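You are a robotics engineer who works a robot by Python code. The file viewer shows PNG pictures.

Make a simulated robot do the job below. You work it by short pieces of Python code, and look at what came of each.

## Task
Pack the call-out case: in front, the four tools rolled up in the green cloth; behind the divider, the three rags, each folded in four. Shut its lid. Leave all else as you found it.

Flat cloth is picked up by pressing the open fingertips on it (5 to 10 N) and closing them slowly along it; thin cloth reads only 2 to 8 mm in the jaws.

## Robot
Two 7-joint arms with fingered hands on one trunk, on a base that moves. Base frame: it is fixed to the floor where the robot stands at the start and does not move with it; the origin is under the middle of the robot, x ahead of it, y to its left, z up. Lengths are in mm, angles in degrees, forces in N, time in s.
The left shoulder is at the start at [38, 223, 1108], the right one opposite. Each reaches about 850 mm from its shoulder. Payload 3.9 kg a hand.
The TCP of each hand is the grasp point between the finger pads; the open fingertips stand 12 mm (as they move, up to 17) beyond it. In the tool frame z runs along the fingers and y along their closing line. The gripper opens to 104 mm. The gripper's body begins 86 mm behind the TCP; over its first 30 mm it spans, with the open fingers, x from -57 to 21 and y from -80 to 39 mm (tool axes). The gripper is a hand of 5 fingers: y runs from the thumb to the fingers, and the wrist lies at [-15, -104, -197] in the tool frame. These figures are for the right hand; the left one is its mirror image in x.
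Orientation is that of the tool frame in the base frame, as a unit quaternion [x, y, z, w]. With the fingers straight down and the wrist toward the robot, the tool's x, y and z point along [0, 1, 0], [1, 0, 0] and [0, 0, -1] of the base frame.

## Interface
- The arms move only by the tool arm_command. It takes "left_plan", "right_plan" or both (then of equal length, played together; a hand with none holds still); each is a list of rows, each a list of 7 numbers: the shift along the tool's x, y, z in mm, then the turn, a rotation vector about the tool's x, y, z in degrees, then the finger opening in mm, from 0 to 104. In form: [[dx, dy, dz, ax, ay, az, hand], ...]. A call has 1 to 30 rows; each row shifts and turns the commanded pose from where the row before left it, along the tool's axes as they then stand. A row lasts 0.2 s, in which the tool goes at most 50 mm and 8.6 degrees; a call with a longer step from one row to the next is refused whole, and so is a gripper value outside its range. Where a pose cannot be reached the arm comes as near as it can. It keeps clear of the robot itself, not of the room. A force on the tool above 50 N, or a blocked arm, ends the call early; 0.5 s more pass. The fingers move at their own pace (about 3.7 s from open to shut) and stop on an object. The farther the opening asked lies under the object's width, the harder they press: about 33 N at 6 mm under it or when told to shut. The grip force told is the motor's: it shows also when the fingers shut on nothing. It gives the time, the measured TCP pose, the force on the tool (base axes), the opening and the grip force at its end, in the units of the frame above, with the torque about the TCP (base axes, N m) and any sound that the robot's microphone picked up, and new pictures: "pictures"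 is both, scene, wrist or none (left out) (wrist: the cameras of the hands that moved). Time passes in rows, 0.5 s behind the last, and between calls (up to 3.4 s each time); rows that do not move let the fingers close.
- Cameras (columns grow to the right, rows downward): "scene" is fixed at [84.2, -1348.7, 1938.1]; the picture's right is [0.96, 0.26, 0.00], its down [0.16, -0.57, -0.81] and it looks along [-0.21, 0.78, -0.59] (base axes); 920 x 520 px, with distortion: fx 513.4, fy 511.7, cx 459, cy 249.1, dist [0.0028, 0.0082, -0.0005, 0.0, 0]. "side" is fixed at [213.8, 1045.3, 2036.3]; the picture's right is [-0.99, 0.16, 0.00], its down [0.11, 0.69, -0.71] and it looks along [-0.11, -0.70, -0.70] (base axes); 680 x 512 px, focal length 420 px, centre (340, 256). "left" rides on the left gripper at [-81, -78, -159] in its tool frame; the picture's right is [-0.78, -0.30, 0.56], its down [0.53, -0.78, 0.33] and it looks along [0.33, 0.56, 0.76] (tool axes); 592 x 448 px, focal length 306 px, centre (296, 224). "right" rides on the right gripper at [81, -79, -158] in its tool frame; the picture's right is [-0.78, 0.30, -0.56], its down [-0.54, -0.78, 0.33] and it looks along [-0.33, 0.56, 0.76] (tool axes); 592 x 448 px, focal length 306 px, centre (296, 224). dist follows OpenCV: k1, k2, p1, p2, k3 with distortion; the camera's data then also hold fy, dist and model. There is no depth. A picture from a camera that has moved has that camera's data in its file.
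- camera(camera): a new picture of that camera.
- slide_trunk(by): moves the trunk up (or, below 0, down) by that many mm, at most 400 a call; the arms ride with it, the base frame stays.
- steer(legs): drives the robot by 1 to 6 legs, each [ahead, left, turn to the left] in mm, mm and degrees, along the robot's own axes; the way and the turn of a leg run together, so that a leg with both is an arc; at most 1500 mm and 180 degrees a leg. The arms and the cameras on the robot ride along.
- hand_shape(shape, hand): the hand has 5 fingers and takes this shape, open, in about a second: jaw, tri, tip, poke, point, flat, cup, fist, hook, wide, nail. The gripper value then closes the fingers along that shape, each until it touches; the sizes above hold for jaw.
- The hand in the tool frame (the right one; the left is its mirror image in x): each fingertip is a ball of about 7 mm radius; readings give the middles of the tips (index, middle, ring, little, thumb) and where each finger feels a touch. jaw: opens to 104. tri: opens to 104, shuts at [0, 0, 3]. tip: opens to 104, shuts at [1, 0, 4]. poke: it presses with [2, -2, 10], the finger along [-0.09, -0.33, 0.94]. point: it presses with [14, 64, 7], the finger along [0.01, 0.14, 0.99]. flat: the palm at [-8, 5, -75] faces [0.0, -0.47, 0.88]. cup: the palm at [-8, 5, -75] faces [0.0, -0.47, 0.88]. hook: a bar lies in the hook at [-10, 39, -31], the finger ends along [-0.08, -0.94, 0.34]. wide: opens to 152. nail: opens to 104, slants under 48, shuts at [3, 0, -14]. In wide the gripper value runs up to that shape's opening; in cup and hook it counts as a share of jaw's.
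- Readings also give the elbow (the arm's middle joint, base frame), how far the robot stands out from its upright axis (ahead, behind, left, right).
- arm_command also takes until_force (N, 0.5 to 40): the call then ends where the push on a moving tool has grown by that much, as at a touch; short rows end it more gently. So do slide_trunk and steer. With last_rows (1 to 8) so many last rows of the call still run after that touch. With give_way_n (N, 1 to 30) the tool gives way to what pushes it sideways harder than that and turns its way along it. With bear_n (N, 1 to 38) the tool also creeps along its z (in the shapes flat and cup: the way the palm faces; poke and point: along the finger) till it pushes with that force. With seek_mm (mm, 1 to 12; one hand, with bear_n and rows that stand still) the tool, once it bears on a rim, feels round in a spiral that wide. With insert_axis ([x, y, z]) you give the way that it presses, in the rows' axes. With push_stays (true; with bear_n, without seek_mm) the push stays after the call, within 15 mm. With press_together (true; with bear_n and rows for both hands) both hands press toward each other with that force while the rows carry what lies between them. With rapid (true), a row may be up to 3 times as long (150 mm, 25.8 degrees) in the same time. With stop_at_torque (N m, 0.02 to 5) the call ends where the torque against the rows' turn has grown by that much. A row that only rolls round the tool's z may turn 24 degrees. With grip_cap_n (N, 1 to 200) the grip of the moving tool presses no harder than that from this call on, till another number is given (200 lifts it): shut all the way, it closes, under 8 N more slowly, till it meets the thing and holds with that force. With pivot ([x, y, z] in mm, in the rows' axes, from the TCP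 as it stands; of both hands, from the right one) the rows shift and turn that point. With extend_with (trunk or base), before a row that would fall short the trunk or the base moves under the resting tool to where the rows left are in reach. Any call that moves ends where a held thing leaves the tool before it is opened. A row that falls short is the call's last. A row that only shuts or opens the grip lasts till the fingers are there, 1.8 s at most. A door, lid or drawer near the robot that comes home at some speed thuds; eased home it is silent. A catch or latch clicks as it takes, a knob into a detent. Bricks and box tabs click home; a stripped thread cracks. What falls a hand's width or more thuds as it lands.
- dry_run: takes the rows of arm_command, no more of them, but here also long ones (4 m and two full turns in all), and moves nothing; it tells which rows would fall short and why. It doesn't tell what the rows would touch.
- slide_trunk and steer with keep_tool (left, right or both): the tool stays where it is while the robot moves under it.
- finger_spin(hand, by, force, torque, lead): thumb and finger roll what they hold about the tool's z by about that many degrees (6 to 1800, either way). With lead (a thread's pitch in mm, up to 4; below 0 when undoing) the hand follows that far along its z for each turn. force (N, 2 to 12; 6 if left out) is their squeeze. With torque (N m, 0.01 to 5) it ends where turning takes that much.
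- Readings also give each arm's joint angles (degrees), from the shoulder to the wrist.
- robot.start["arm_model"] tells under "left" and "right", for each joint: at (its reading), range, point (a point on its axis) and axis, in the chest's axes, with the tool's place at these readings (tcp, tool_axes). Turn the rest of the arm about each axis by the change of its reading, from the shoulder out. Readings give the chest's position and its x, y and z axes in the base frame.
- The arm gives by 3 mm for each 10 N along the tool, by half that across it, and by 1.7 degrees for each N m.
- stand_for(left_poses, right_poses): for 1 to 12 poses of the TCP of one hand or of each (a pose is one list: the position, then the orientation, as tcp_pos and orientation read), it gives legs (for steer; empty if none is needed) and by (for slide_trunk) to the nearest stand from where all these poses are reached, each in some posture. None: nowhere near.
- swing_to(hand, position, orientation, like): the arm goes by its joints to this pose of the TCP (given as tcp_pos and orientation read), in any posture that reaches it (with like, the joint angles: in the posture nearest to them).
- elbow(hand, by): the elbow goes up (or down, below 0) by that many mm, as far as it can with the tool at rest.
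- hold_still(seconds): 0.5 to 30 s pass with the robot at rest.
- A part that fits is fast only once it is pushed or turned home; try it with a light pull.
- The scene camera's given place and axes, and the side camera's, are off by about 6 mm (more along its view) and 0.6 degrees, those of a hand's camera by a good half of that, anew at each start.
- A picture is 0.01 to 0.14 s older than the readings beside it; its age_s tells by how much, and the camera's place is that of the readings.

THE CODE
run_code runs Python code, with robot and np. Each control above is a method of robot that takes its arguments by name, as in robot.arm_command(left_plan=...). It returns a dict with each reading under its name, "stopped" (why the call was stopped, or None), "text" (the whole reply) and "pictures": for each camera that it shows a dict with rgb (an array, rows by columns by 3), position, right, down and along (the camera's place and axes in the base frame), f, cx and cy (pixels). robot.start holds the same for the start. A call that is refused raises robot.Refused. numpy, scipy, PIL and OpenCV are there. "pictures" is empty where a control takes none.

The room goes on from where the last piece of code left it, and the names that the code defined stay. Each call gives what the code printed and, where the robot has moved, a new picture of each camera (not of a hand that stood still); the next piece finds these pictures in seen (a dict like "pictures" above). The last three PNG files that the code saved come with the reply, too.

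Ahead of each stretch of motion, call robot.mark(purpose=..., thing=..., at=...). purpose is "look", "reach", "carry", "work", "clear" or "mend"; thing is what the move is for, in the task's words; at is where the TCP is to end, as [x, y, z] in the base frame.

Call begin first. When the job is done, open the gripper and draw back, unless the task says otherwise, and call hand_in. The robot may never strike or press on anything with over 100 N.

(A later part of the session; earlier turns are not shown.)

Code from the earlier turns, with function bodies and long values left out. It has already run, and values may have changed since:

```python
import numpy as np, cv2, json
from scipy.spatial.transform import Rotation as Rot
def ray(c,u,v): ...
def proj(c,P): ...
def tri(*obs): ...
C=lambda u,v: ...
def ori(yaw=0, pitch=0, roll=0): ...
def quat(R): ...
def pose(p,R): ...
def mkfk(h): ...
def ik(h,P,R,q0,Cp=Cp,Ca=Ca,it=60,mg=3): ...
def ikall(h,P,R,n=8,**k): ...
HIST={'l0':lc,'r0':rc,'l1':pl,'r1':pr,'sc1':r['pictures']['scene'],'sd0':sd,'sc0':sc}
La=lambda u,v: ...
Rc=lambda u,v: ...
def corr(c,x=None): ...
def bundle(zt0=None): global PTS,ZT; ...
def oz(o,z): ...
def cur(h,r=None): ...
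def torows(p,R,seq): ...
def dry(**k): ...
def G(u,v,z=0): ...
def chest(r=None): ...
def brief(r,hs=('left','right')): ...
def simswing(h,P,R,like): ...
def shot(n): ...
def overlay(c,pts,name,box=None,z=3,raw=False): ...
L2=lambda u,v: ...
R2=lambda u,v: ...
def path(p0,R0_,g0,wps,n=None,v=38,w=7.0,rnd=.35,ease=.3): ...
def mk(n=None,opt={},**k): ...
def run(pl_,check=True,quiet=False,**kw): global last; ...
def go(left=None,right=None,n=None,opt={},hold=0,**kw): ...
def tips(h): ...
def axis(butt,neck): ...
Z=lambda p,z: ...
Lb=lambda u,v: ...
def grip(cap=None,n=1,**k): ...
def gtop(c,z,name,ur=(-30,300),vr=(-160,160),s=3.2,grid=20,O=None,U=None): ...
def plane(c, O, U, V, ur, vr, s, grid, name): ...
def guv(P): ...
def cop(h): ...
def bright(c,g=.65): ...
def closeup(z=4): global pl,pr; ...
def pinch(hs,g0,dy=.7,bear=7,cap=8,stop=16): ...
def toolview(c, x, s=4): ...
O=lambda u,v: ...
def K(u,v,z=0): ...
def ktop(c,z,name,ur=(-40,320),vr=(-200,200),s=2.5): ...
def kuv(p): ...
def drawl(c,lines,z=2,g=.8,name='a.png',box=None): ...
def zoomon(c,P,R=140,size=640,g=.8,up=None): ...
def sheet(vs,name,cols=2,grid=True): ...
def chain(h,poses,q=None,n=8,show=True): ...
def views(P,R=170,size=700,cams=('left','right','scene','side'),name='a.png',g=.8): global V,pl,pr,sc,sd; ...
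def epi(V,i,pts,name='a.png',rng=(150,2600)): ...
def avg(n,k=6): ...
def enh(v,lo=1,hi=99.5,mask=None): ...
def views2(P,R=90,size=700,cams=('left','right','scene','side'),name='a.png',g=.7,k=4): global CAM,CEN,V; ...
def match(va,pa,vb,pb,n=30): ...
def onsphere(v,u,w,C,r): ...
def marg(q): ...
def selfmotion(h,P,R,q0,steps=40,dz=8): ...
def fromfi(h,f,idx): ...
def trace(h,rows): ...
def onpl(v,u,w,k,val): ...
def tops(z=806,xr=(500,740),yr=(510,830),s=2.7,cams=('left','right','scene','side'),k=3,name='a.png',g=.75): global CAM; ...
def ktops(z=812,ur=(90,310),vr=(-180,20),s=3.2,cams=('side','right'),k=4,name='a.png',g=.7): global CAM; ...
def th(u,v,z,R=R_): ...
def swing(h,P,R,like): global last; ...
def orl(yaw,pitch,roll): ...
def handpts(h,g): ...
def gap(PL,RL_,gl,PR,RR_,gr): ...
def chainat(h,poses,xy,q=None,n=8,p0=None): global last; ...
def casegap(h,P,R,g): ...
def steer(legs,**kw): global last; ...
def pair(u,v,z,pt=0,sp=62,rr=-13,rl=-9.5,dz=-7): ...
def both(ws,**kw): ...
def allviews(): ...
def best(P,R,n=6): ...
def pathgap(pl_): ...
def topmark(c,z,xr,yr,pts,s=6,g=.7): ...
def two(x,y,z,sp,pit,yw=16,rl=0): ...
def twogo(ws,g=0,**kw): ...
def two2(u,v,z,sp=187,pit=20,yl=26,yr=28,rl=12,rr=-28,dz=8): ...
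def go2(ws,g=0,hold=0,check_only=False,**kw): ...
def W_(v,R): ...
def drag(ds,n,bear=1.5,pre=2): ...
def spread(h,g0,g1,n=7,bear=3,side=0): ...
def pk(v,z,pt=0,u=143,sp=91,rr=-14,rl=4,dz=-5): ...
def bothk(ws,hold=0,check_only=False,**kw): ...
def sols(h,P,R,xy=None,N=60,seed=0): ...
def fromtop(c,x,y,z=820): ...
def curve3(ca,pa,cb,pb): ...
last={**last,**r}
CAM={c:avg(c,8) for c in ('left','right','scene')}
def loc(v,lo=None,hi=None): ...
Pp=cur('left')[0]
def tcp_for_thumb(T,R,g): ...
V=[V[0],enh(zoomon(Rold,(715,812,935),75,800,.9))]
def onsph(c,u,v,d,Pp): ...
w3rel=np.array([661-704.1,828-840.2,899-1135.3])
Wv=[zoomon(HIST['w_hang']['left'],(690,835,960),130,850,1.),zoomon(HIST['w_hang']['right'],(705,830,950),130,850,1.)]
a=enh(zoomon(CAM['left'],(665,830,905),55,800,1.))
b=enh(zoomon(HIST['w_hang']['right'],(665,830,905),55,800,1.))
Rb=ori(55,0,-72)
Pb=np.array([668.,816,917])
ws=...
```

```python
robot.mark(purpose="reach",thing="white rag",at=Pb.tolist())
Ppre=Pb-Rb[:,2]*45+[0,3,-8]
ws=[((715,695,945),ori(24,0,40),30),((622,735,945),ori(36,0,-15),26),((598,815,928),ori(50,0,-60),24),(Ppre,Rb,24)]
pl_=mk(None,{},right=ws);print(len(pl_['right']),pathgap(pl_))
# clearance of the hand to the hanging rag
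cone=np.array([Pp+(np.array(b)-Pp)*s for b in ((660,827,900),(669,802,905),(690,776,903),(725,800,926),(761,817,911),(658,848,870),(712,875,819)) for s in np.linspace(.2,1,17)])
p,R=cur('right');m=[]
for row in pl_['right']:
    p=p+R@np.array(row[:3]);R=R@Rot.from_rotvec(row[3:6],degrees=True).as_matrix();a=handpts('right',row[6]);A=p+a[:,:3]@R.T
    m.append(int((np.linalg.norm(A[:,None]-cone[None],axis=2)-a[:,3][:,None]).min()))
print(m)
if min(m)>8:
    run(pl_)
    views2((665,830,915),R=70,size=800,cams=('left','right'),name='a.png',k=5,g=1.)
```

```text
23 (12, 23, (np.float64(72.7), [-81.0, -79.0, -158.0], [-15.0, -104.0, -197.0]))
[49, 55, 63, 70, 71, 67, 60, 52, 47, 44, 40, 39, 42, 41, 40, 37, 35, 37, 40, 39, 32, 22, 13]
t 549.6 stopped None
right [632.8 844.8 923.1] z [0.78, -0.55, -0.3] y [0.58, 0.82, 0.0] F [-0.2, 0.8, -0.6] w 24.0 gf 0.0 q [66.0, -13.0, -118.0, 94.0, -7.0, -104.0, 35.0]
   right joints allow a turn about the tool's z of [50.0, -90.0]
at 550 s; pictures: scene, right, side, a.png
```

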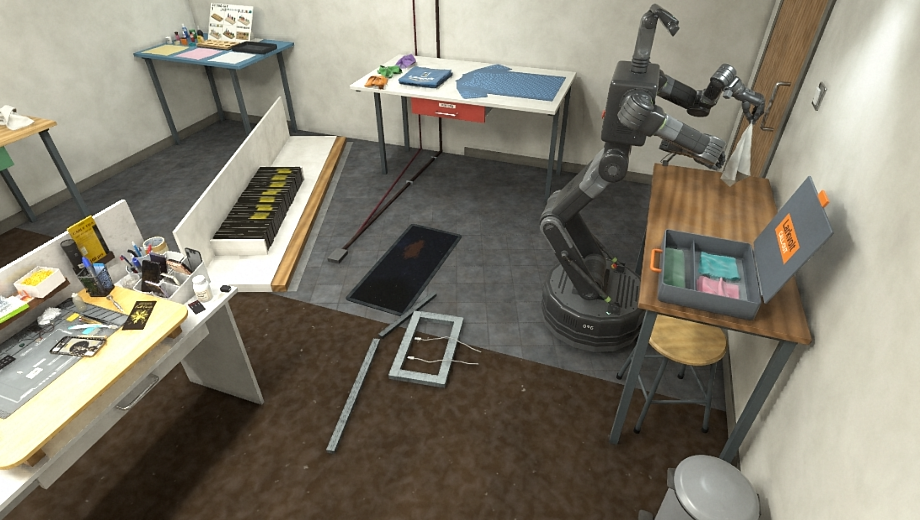

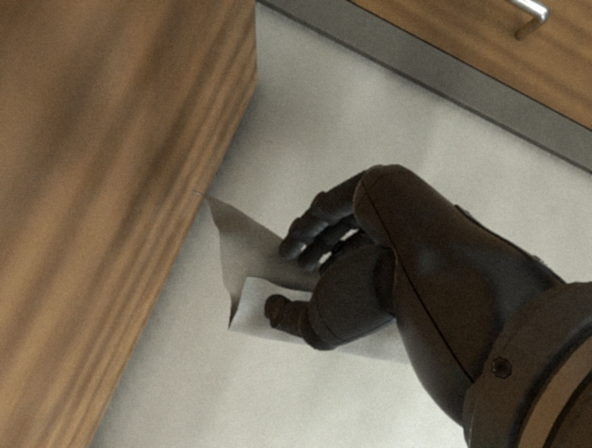

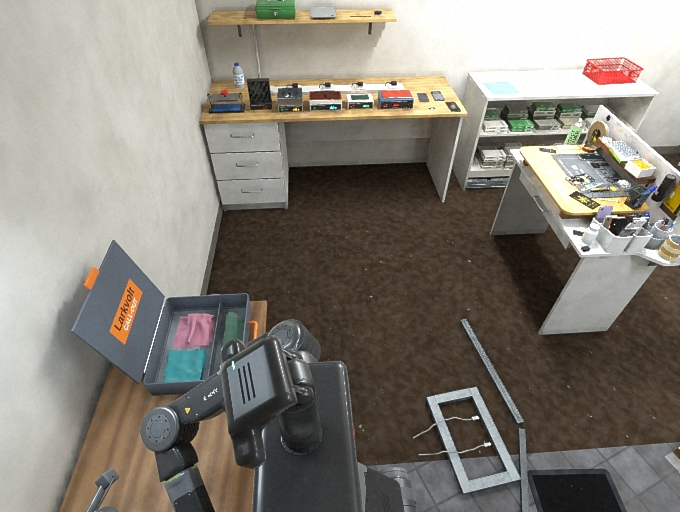

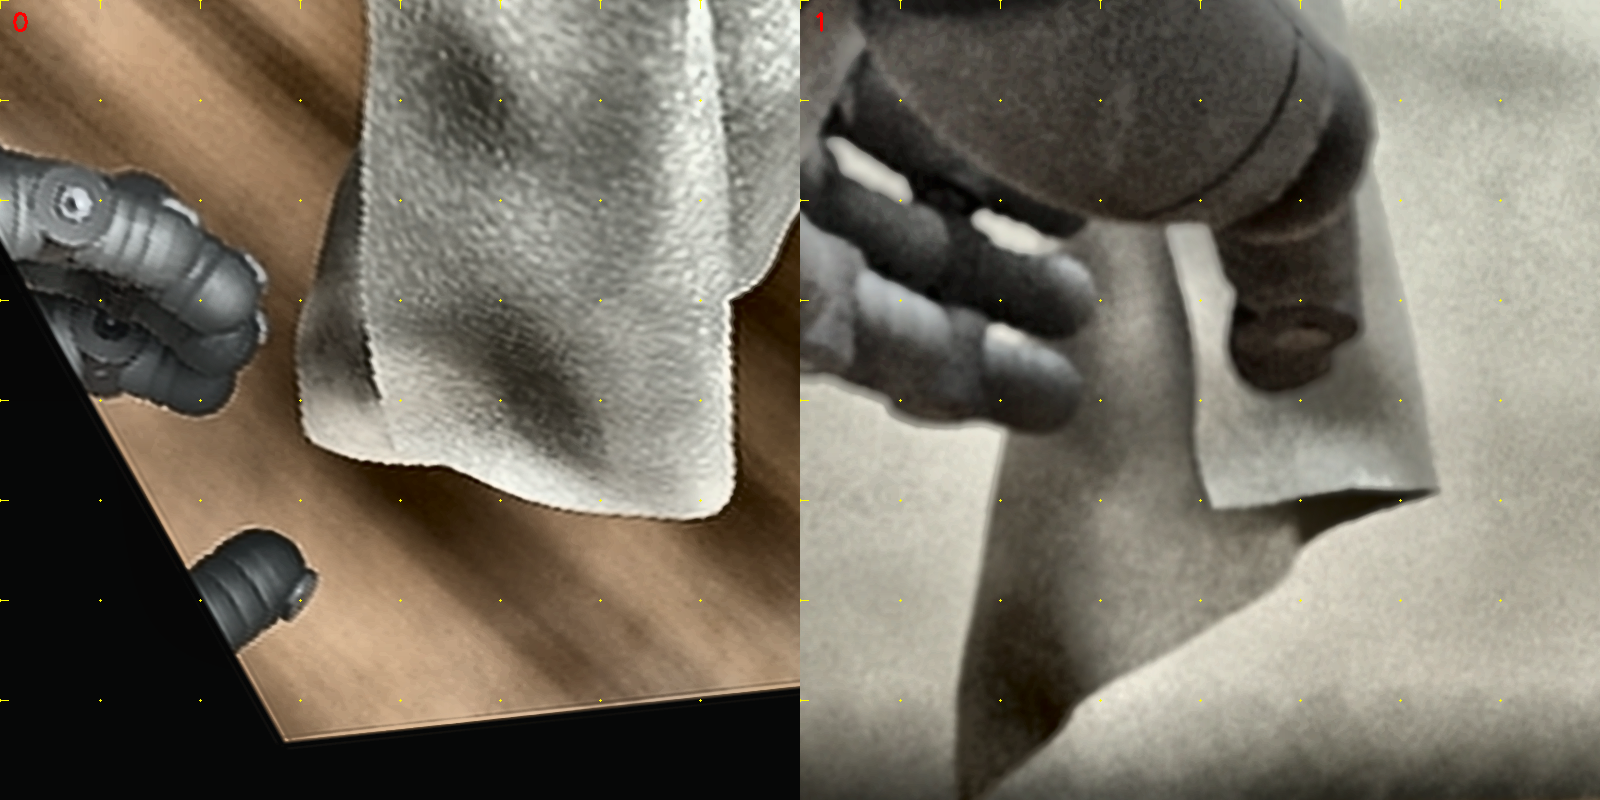

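```python
print('w3',tri((V[0],393,448),(V[1],412,507)))
curve3(V[1],[(398,440),(393,380),(385,310),(368,235)],V[0],[(393,448),(382,400),(370,350),(362,290),(362,220),(366,130)])
print('bottom');curve3(V[1],[(450,505),(500,497),(550,488)],V[0],[(393,448),(440,465),(500,495),(600,513),(700,518)])
print('back',tri((V[0],305,432),(V[1],275,705)))
P1=np.array([664.5,829.5,918.]);go(right=[(P1,Rb,30,4)],hold=1)
views2((665,830,915),R=70,size=800,cams=('left','right'),name='a.png',k=4,g=1.);print(tips('right'))
```

```text
w3 (array([661.8, 828.9, 896.3]), [0.3, 0.3])
(398, 440) [662.4 831.  907.8] 0.0 [387. 421.]
(393, 380) [662.3 831.9 918.2] 0.0 [382. 400.]
(385, 310) [662.4 833.3 930.4] 0.0 [375. 371.]
(368, 235) [663.9 836.  943.8] 0.0 [367. 327.]
bottom
(450, 505) [664.3 821.2 896.7] 0.0 [435. 463.]
(500, 497) [665.7 811.6 898.2] 0.0 [482. 486.]
(550, 488) [669.6 800.8 900. ] 0.0 [543. 503.]
back (array([661.6, 851.8, 863.6]), [0.2, 0.2])
t 551.5 stopped None
right [665.1 829.3 916.8] z [0.78, -0.55, -0.31] y [0.57, 0.82, -0.0] F [0.0, 0.7, -0.5] w 29.2 gf 0.0 q [61.0, -7.0, -112.0, 93.0, -14.0, -97.0, 28.0]
   right joints allow a turn about the tool's z of [60.0, -90.0]
[[679.6 846.8 909.9]
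 [683.6 843.4 925.9]
 [685.6 841.6 942. ]
 [680.2 847.8 960.9]
 [654.5 809.4 915.5]]
at 552 s; pictures: scene, right, side, a.png
```

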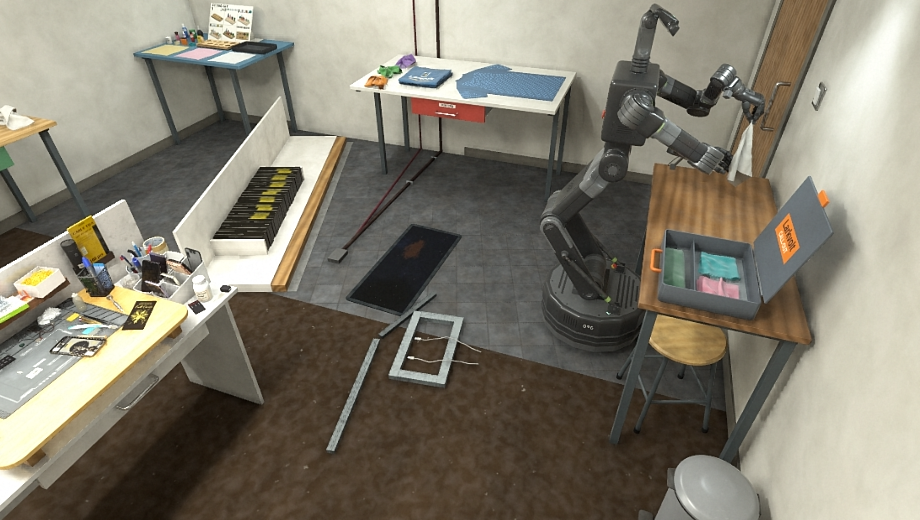

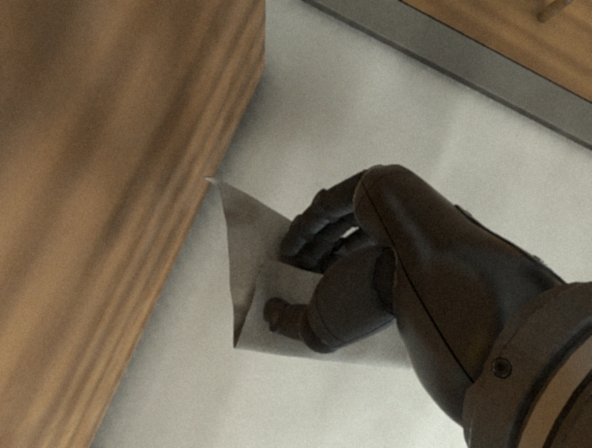

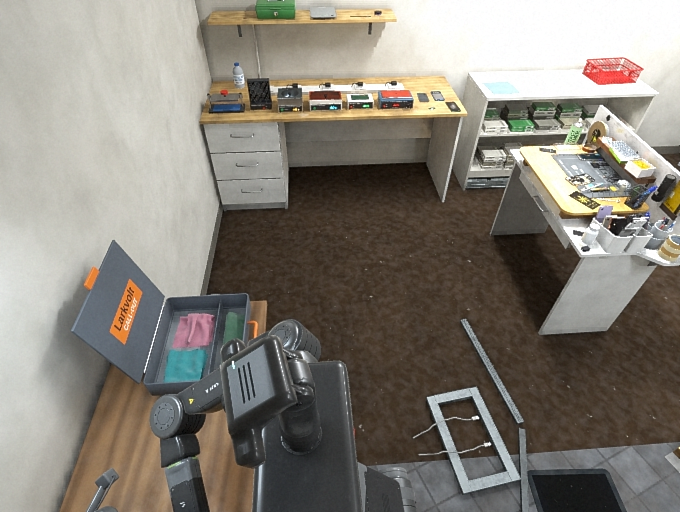

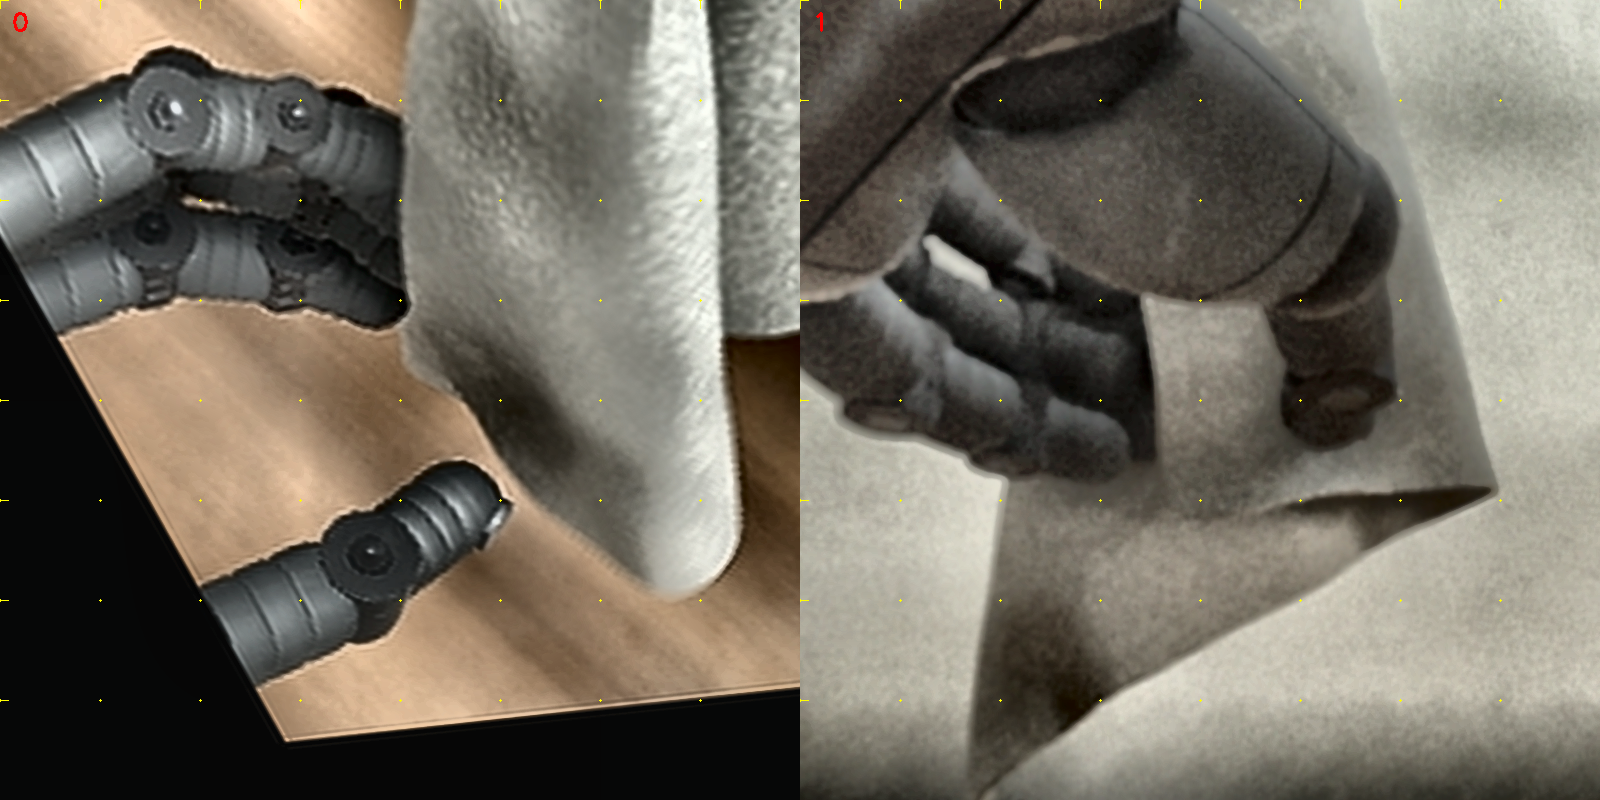

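```python
print('w3',tri((V[0],408,368),(V[1],364,515)))
curve3(V[1],[(358,460),(356,400),(350,345),(343,298)],V[0],[(408,368),(402,345),(408,305),(402,250),(402,180),(403,100)])
print('bottom');curve3(V[1],[(420,515),(480,506),(540,494),(620,490)],V[0],[(408,368),(455,390),(500,470),(560,530),(620,578),(670,600)])
```

```text
w3 (array([675.8, 835.7, 895.6]), [1.1, 1.1])
(358, 460) [674.3 835.9 905.2] 0.0 [406. 360.]
(356, 400) [673.9 836.4 916.1] 0.0 [403. 340.]
(350, 345) [676.3 837.2 926.7] 0.0 [408. 305.]
(343, 298) [677.1 838.5 935.7] 0.0 [405. 277.]
bottom
(420, 515) [676.6 824.  895.5] 0.0 [464. 406.]
(480, 506) [671.8 813.9 897. ] 0.0 [492. 456.]
(540, 494) [668.9 803.5 899.1] 0.0 [528. 498.]
(620, 490) [667.3 788.9 899.9] 0.0 [589. 553.]
at 552 s; pictures: none, as the robot has not moved
```

```python
go(right=[((670,822,916),Rb,28,2),((677,817,913.5),Rb,18,2)],hold=1,quiet=True)
views2((675,825,912),R=60,size=800,cams=('left','right'),name='a.png',k=3,g=1.);print(tips('right'))
```

```text
[[684.6 828.1 907.5]
 [688.3 825.  924.3]
 [689.5 820.8 939.6]
 [683.8 825.9 958.2]
 [671.5 807.4 913.3]]
at 555 s; pictures: scene, right, side, a.png
```

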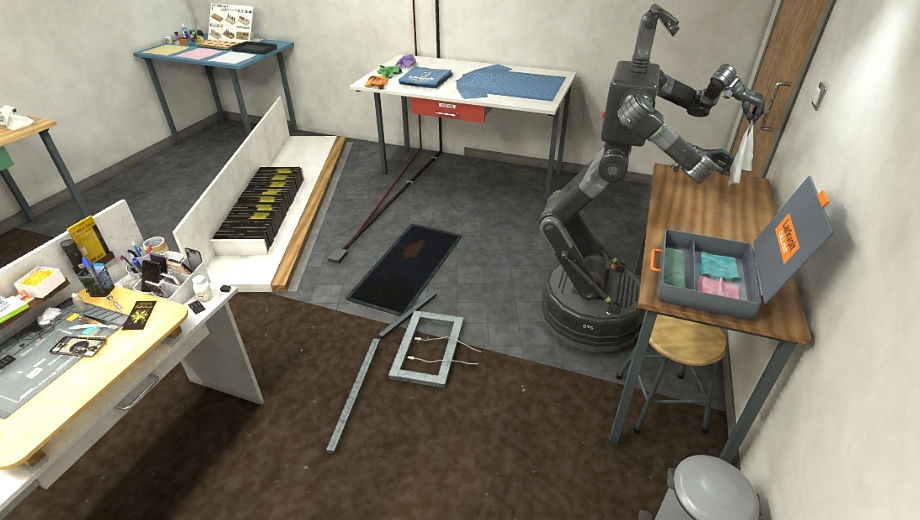

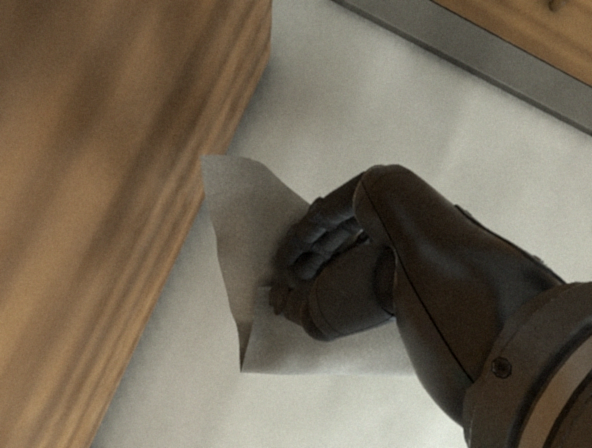

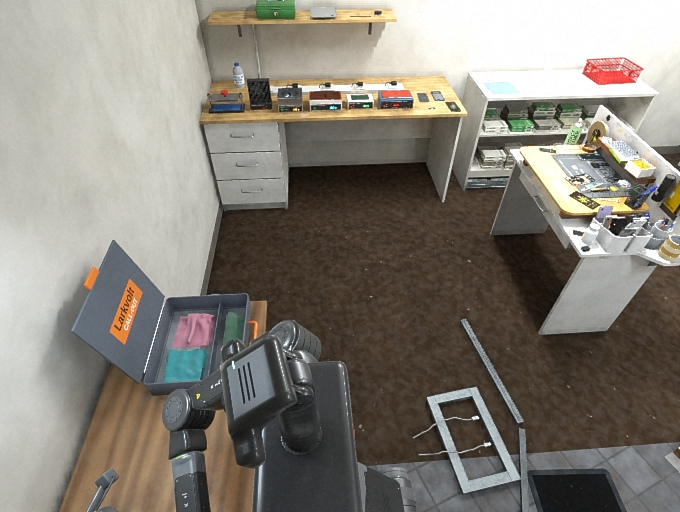

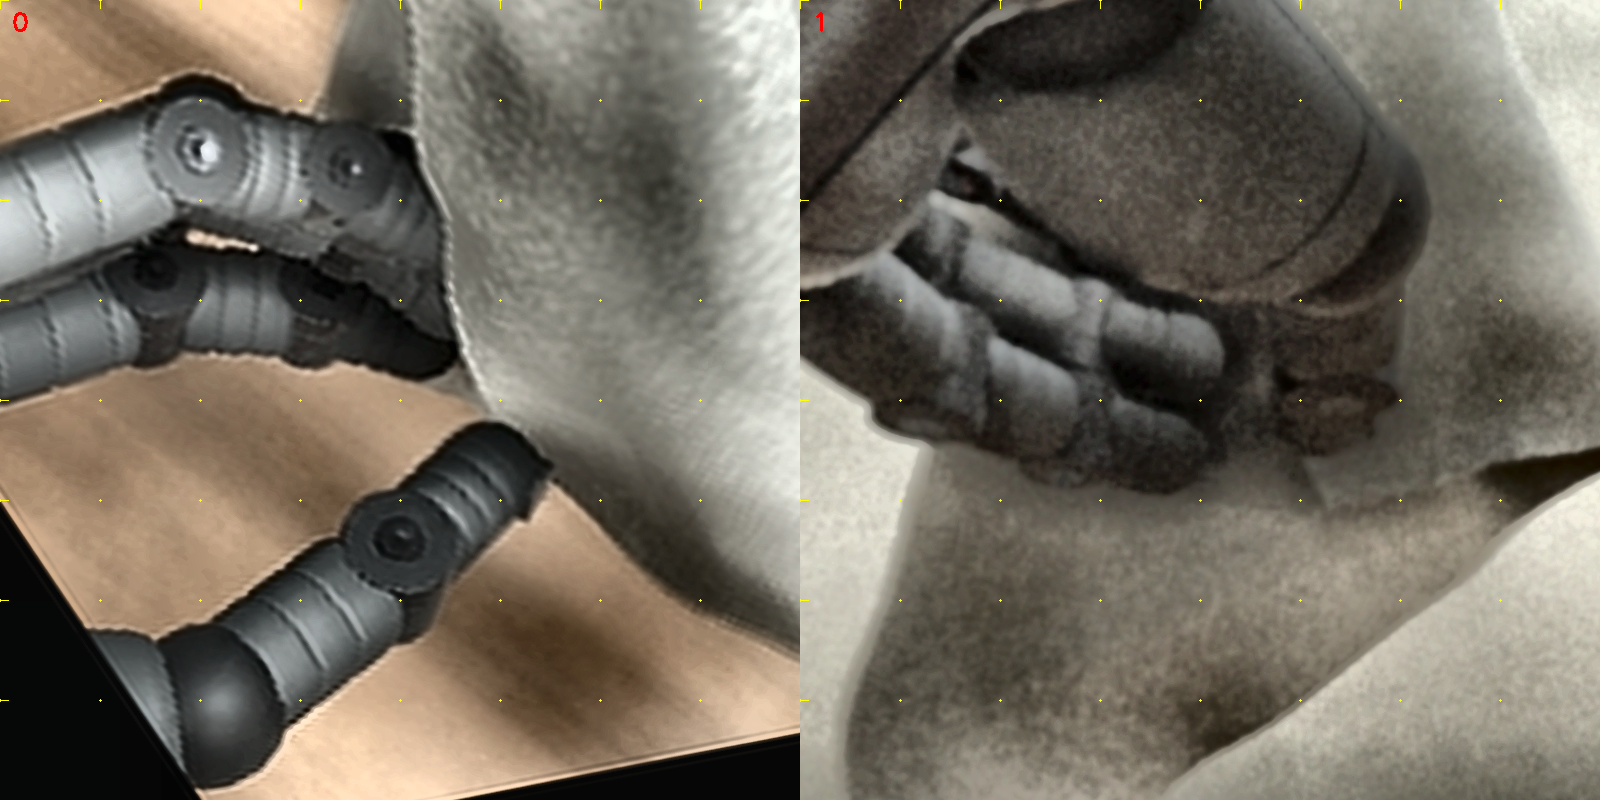

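```python
views2((680,815,915),R=40,size=800,cams=('left','right'),name='a.png',k=10,g=.8)
for v in V:
    pass
print(np.round(proj(V[0],tips('right'))),np.round(proj(V[1],tips('right'))))
W0=zoomon(CAM['left'],(675,825,912),60,800,1.);W1=zoomon(CAM['right'],(675,825,912),60,800,1.)
curve3(W1,[(528,505),(505,462),(470,400),(462,330)],W0,[(540,460),(500,420),(480,395),(460,345),(447,280),(443,210),(420,150),(413,60)])
print(last['right_fingertips'],last.get('right_touch'))
```

```text
[[309. 330.]
 [350. 254.]
 [393. 203.]
 [312. 150.]
 [428. 511.]] [[263. 476.]
 [289. 321.]
 [329. 182.]
 [290.  -9.]
 [495. 407.]]
(528, 505) [683.  803.9 897. ] 0.4 [540. 460.]
(505, 462) [682.  807.3 903.6] 0.0 [522. 442.]
(470, 400) [681.1 812.9 913.1] 0.0 [490. 408.]
(462, 330) [679.3 814.5 923.9] 0.0 [477. 387.]
[[6.3, 13.3, 2.8], [-11.1, 12.9, 2.2], [-26.7, 10.1, 0.7], [-42.1, 11.0, -12.3], [0.5, -11.2, 2.1]] None
at 557 s; pictures: a.png
```

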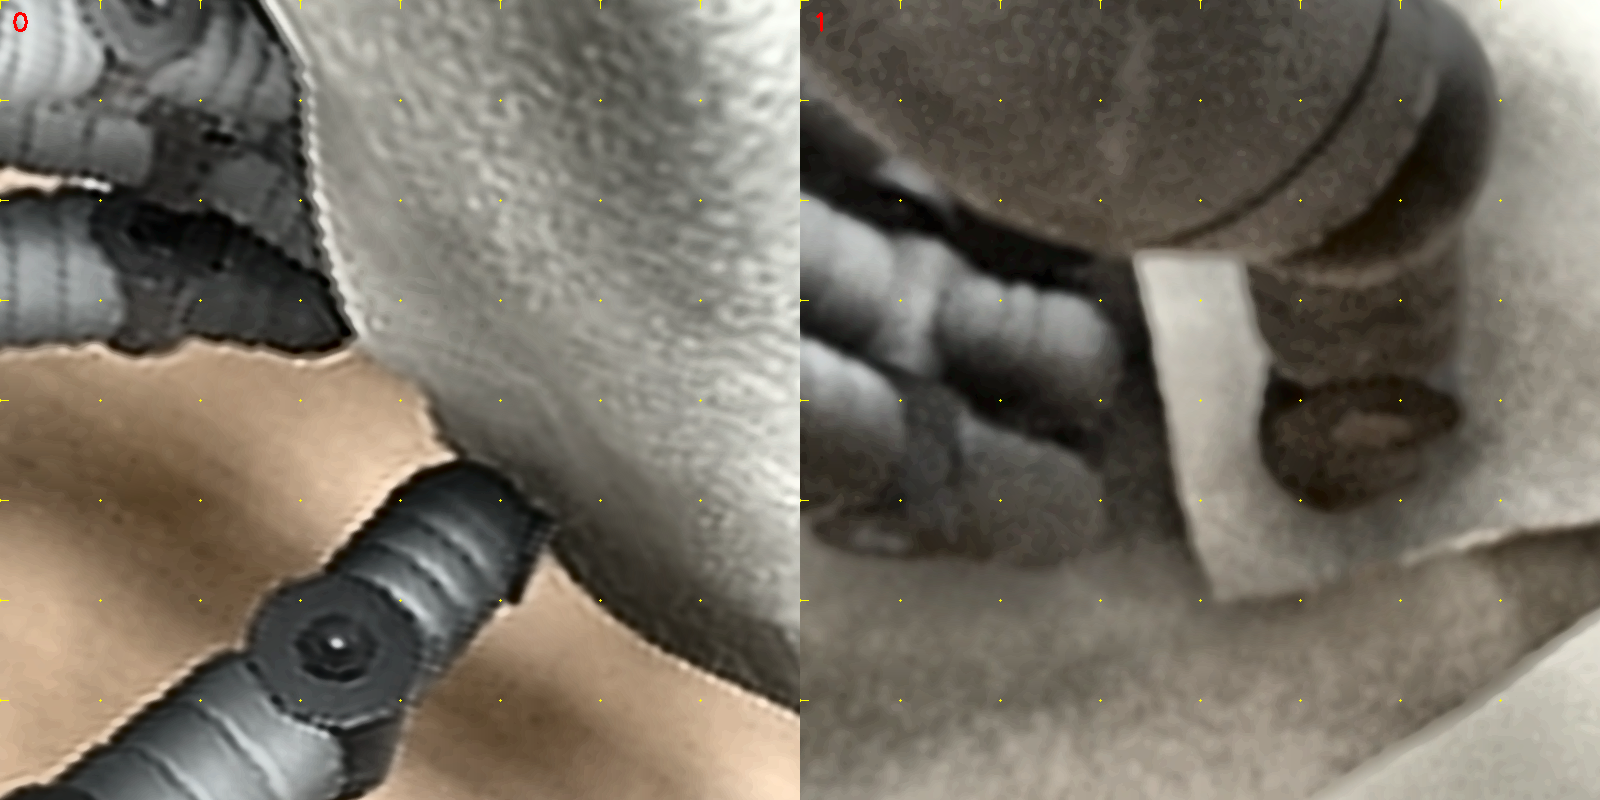

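```python
views2((680,815,915),R=40,size=800,cams=('left','right'),name='a.png',k=6,g=.8)
Hh=curve3(V[1],[(415,598),(385,520),(365,420),(350,330),(336,258)],V[0],[(450,450),(420,390),(385,365),(358,335),(335,280),(315,190),(305,80),(270,10)])
p,R=cur('right');print(np.round((Hh-p)@R,1))
B=curve3(V[1],[(480,592),(560,572),(640,550),(740,530)],V[0],[(420,390),(440,440),(500,500),(560,565),(620,620),(700,660),(790,700)]);print(np.round((B-p)@R,1))
```

```text
(415, 598) [684.7 812.5 895.5] 0.0 [442. 435.]
(385, 520) [685.4 815.5 903.5] 0.0 [421. 391.]
(365, 420) [683.  818.  913.3] 0.0 [389. 368.]
(350, 330) [681.5 819.8 922.2] 0.0 [364. 341.]
(336, 258) [681.2 821.3 929.5] 0.0 [348. 311.]
[[ 14.9   0.6  15.1]
 [  7.7   3.4  11.6]
 [ -0.6   4.1   5.3]
 [ -8.3   4.7   0.3]
 [-14.9   5.8  -3. ]]
(480, 592) [681.9 806.4 896.1] 0.0 [481. 481.]
(560, 572) [678.7 799.  898. ] 0.0 [531. 533.]
(640, 550) [675.7 791.6 900. ] 0.0 [581. 584.]
(740, 530) [673.6 781.9 902. ] 0.0 [658. 639.]
[[ 14.1  -6.   16.1]
 [ 11.8 -13.9  17. ]
 [  9.3 -21.7  18. ]
 [  6.2 -30.8  21.1]]
at 557 s; pictures: a.png
```

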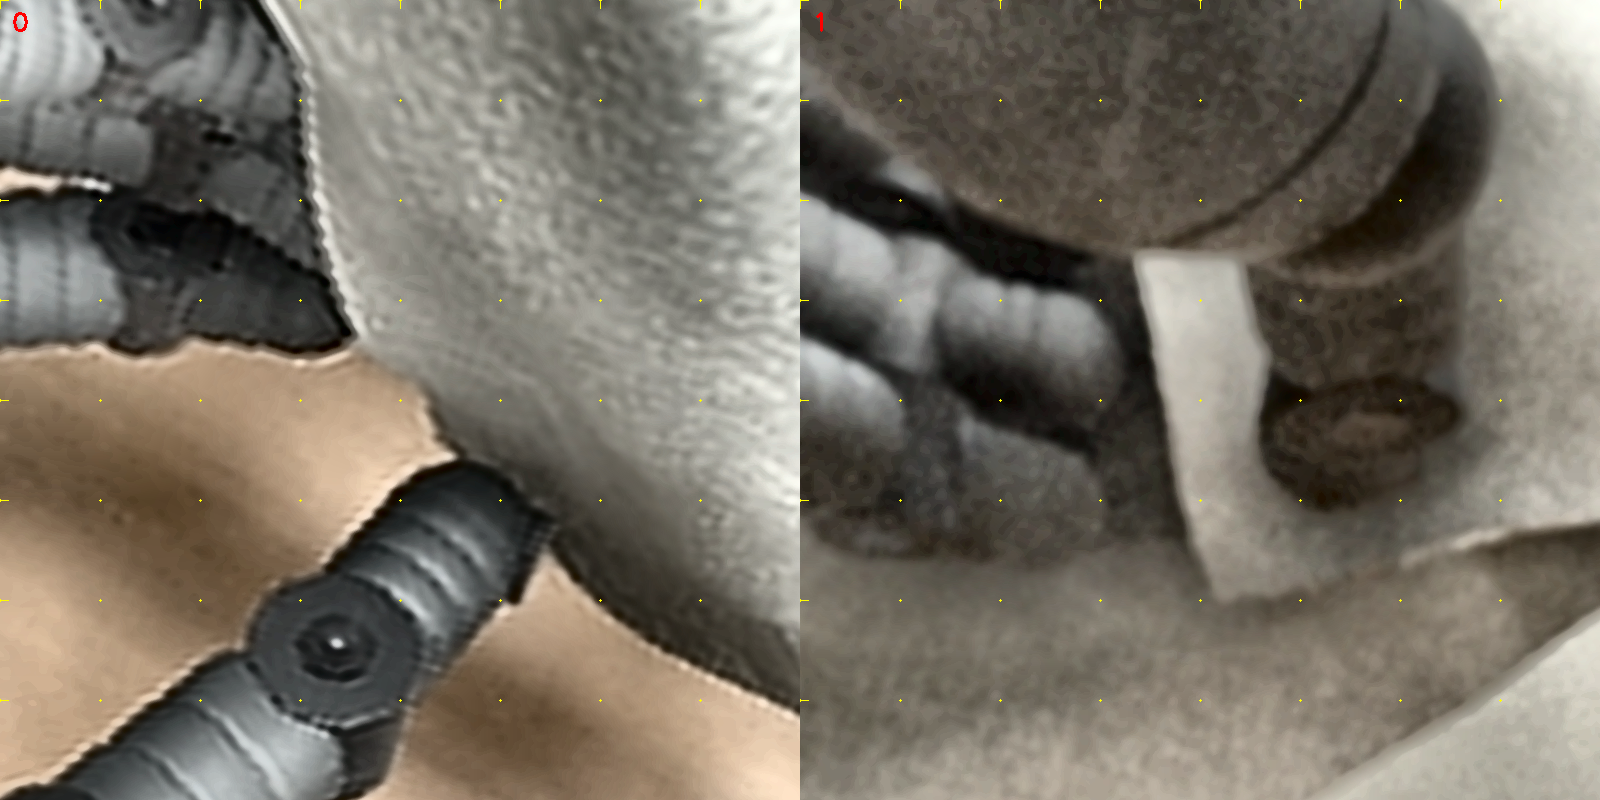

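```python
ring=tips('right')[2];R1=ori(52,0,-86);rt=np.array([-27,11,0.])
Pa=ring-R1@rt+[0,-1,0];R2=ori(44,0,-84);Pb2=ring+[-24,-6,0]-R2@rt
print(Pa,Pb2,Pb2+R2@np.array([81,-79,-158]))
q=chain('right',[(Pa,R1),(Pb2,R2)])
go(right=[(Pa,R1,20,3),(Pb2,R2,22,4)],hold=6)
def hemview(c=None,k=4):
    p,R=cur('right');views2(p if c is None else c,R=45,size=800,cams=('left','right'),name='a.png',k=k,g=.8)
    print(np.round(proj(V[0],tips('right'))).tolist(),np.round(proj(V[1],tips('right'))).tolist())
hemview()
```

```text
[681.2 812.3 912.6] [655.6 809.2 912.7] [483.8 873.4 848.7]
right [681. 812. 913.] q [54.0, -7.0, -112.0, 83.0, -30.0, -98.0, 21.0] err 0.2 elbow [ 491.  568. 1047.] wrist [463. 850. 941.]
right [656. 809. 913.] q [51.0, -11.0, -110.0, 81.0, -29.0, -106.0, 20.0] err 0.0 elbow [ 477.  588. 1035.] wrist [445. 877. 948.]
t 560.1 stopped None
right [655.8 808.7 912.7] z [0.69, -0.71, -0.1] y [0.72, 0.7, 0.0] F [-0.2, 0.7, -0.1] w 21.6 gf 0.1 q [38.0, -7.0, -96.0, 82.0, -46.0, -98.0, 9.0]
   right joints allow a turn about the tool's z of [30.0, -60.0]
   left_mean force [-0.17, -0.86, -0.55]
   right_mean force [-0.2, 0.61, -0.06]
[[392.0, 261.0], [409.0, 216.0], [389.0, 161.0], [282.0, 120.0], [461.0, 540.0]] [[272.0, 478.0], [283.0, 360.0], [272.0, 231.0], [227.0, 70.0], [554.0, 384.0]]
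at 560 s; pictures: scene, right, side, a.png
```

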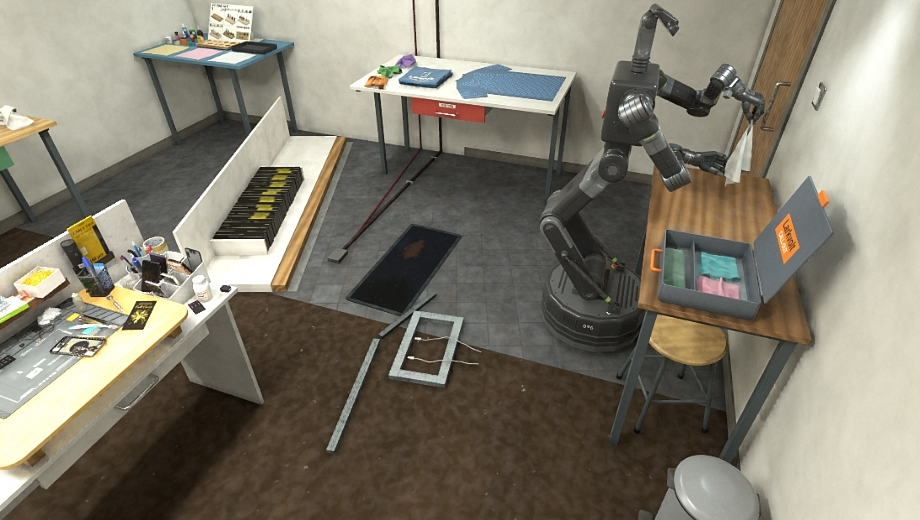

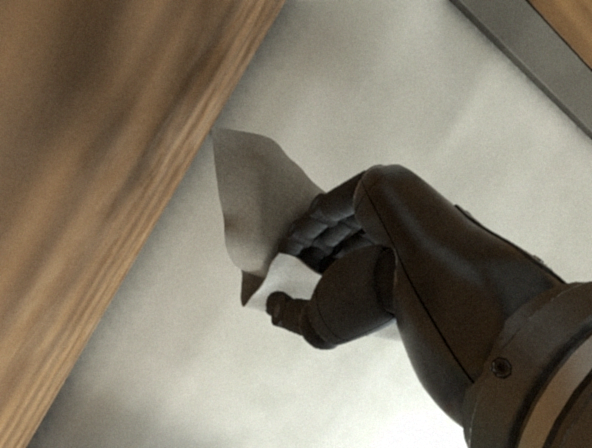

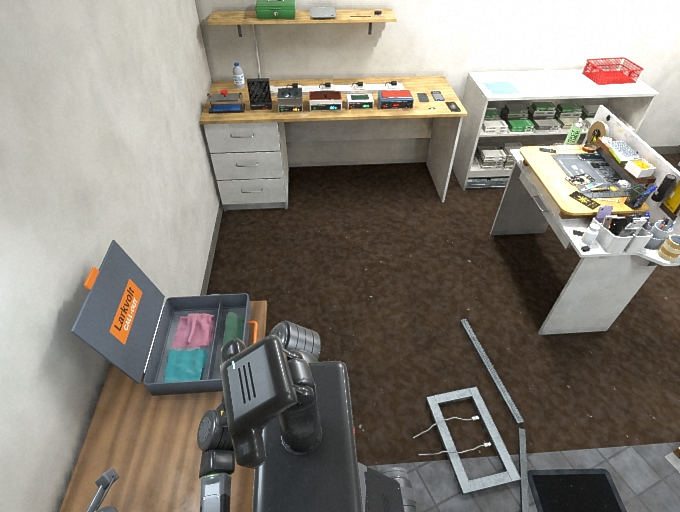

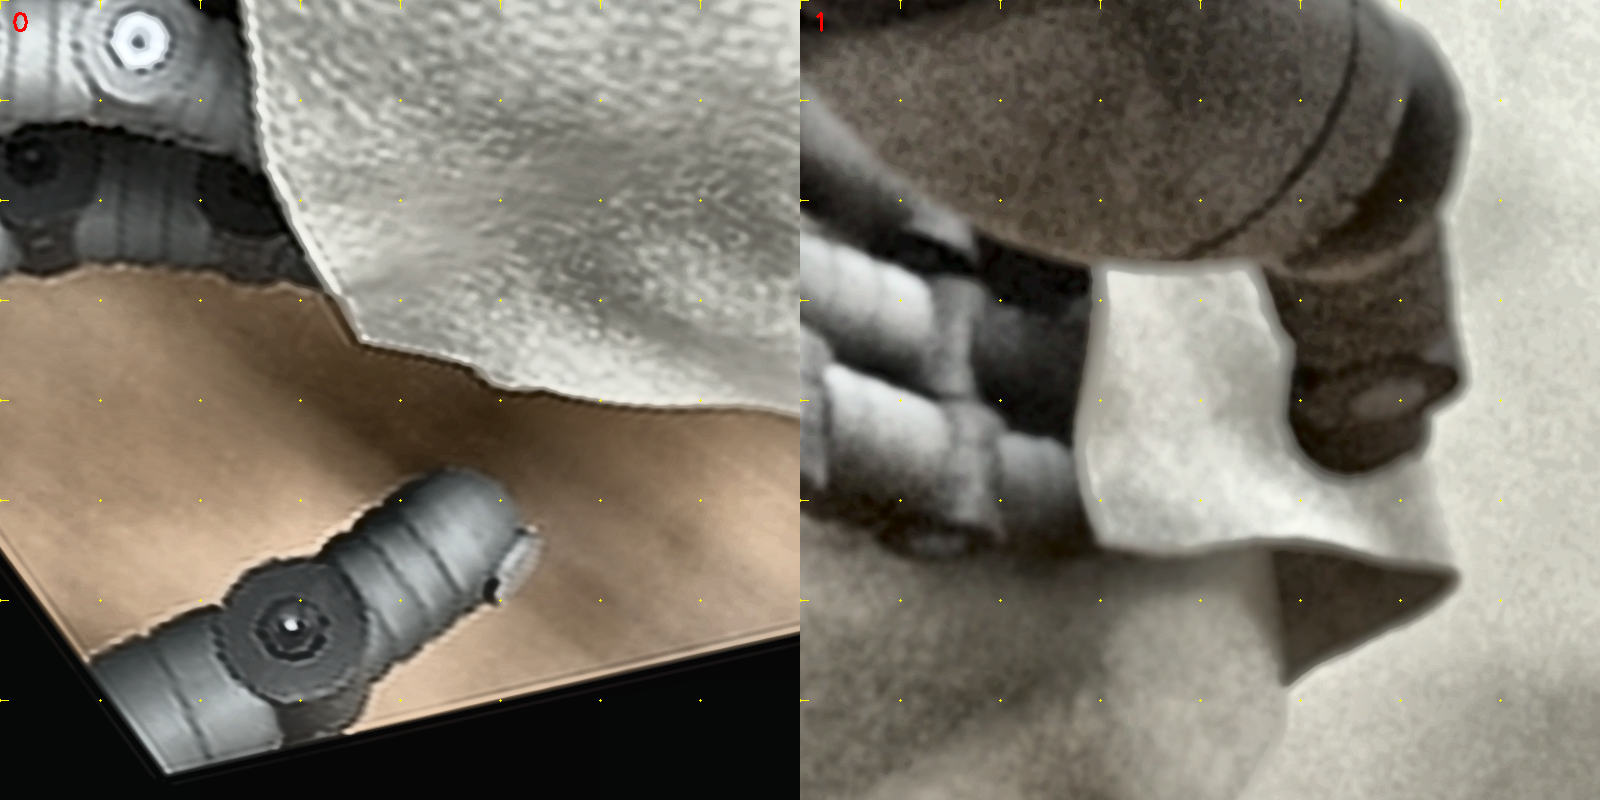

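```python
p,R=cur('right')
print('corner',np.round((tri((V[0],362,342),(V[1],300,543))[0]-p)@R,1))
Hh=curve3(V[1],[(300,543),(280,480),(283,400),(295,330),(300,272)],V[0],[(375,360),(362,342),(335,295),(300,240),(270,175),(255,90),(245,10)]);print(np.round((Hh-p)@R,1))
B=curve3(V[1],[(370,553),(440,545),(500,540),(580,555)],V[0],[(362,342),(420,357),(500,385),(600,403),(700,408),(790,412)]);print(np.round((B-p)@R,1));print(last['right_fingertips'])
```

```text
corner [15.7 11.9 -0.1]
(300, 543) [662.9 817.9 897. ] 0.0 [366. 347.]
(280, 480) [663.2 820.3 904.2] 0.0 [348. 317.]
(283, 400) [661.9 820.6 913.2] 0.0 [339. 302.]
(295, 330) [660.2 819.8 921.3] 0.0 [335. 296.]
(300, 272) [659.1 819.7 928. ] 0.0 [329. 286.]
[[ 15.8  11.5   0. ]
 [  8.8  13.4  -2.3]
 [ -0.1  12.6  -4.3]
 [ -8.   10.9  -5.8]
 [-14.7  10.1  -7.2]]
(370, 553) [665.8 808.7 897.4] 0.0 [444. 366.]
(440, 545) [667.5 799.3 899.7] 0.0 [521. 389.]
(500, 540) [670.2 790.4 901.8] 0.0 [599. 403.]
(580, 555) [677.7 775.9 903.1] 0.0 [740. 410.]
[[14.5  7.1  8.5]
 [11.4  1.8 16.1]
 [ 8.4 -2.4 24.2]
 [ 5.5 -7.1 39.5]]
[[5.6, 18.1, 3.7], [-9.9, 18.0, 4.0], [-26.1, 18.9, 0.3], [-41.9, 19.5, -12.3], [-0.6, -17.3, 3.1]]
at 560 s; pictures: none, as the robot has not moved
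```

```python
run({'right':[[0,3,2,0,0,0,14],[0,3,2,0,0,0,6],[0,1,0,0,0,0,0],[0,0,0,0,0,0,0],[0,0,0,0,0,0,0]]},check=False,grip_cap_n=10)
print(last['right_fingertips']);hemview()
```

```text
t 562.6 stopped None
right [663.7 810.8 912.1] z [0.69, -0.71, -0.1] y [0.72, 0.7, 0.0] F [-0.1, 0.6, 0.1] w 0.0 gf 10.5 q [36.0, -8.0, -92.0, 80.0, -49.0, -95.0, 8.0]
   right joints allow a turn about the tool's z of [30.0, -60.0]
   left_mean force [0.02, -0.66, -0.73]
   right_mean force [0.0, 0.62, -0.03]
[[8.5, 0.3, 3.1], [-11.5, 1.1, 5.1], [-28.1, -1.7, 0.8], [-43.1, 2.3, -12.3], [0.3, -5.7, 4.1]]
[[418.0, 415.0], [453.0, 349.0], [439.0, 330.0], [319.0, 268.0], [447.0, 441.0]] [[406.0, 480.0], [414.0, 330.0], [426.0, 187.0], [354.0, 30.0], [461.0, 410.0]]
at 563 s; pictures: scene, right, side, a.png
```

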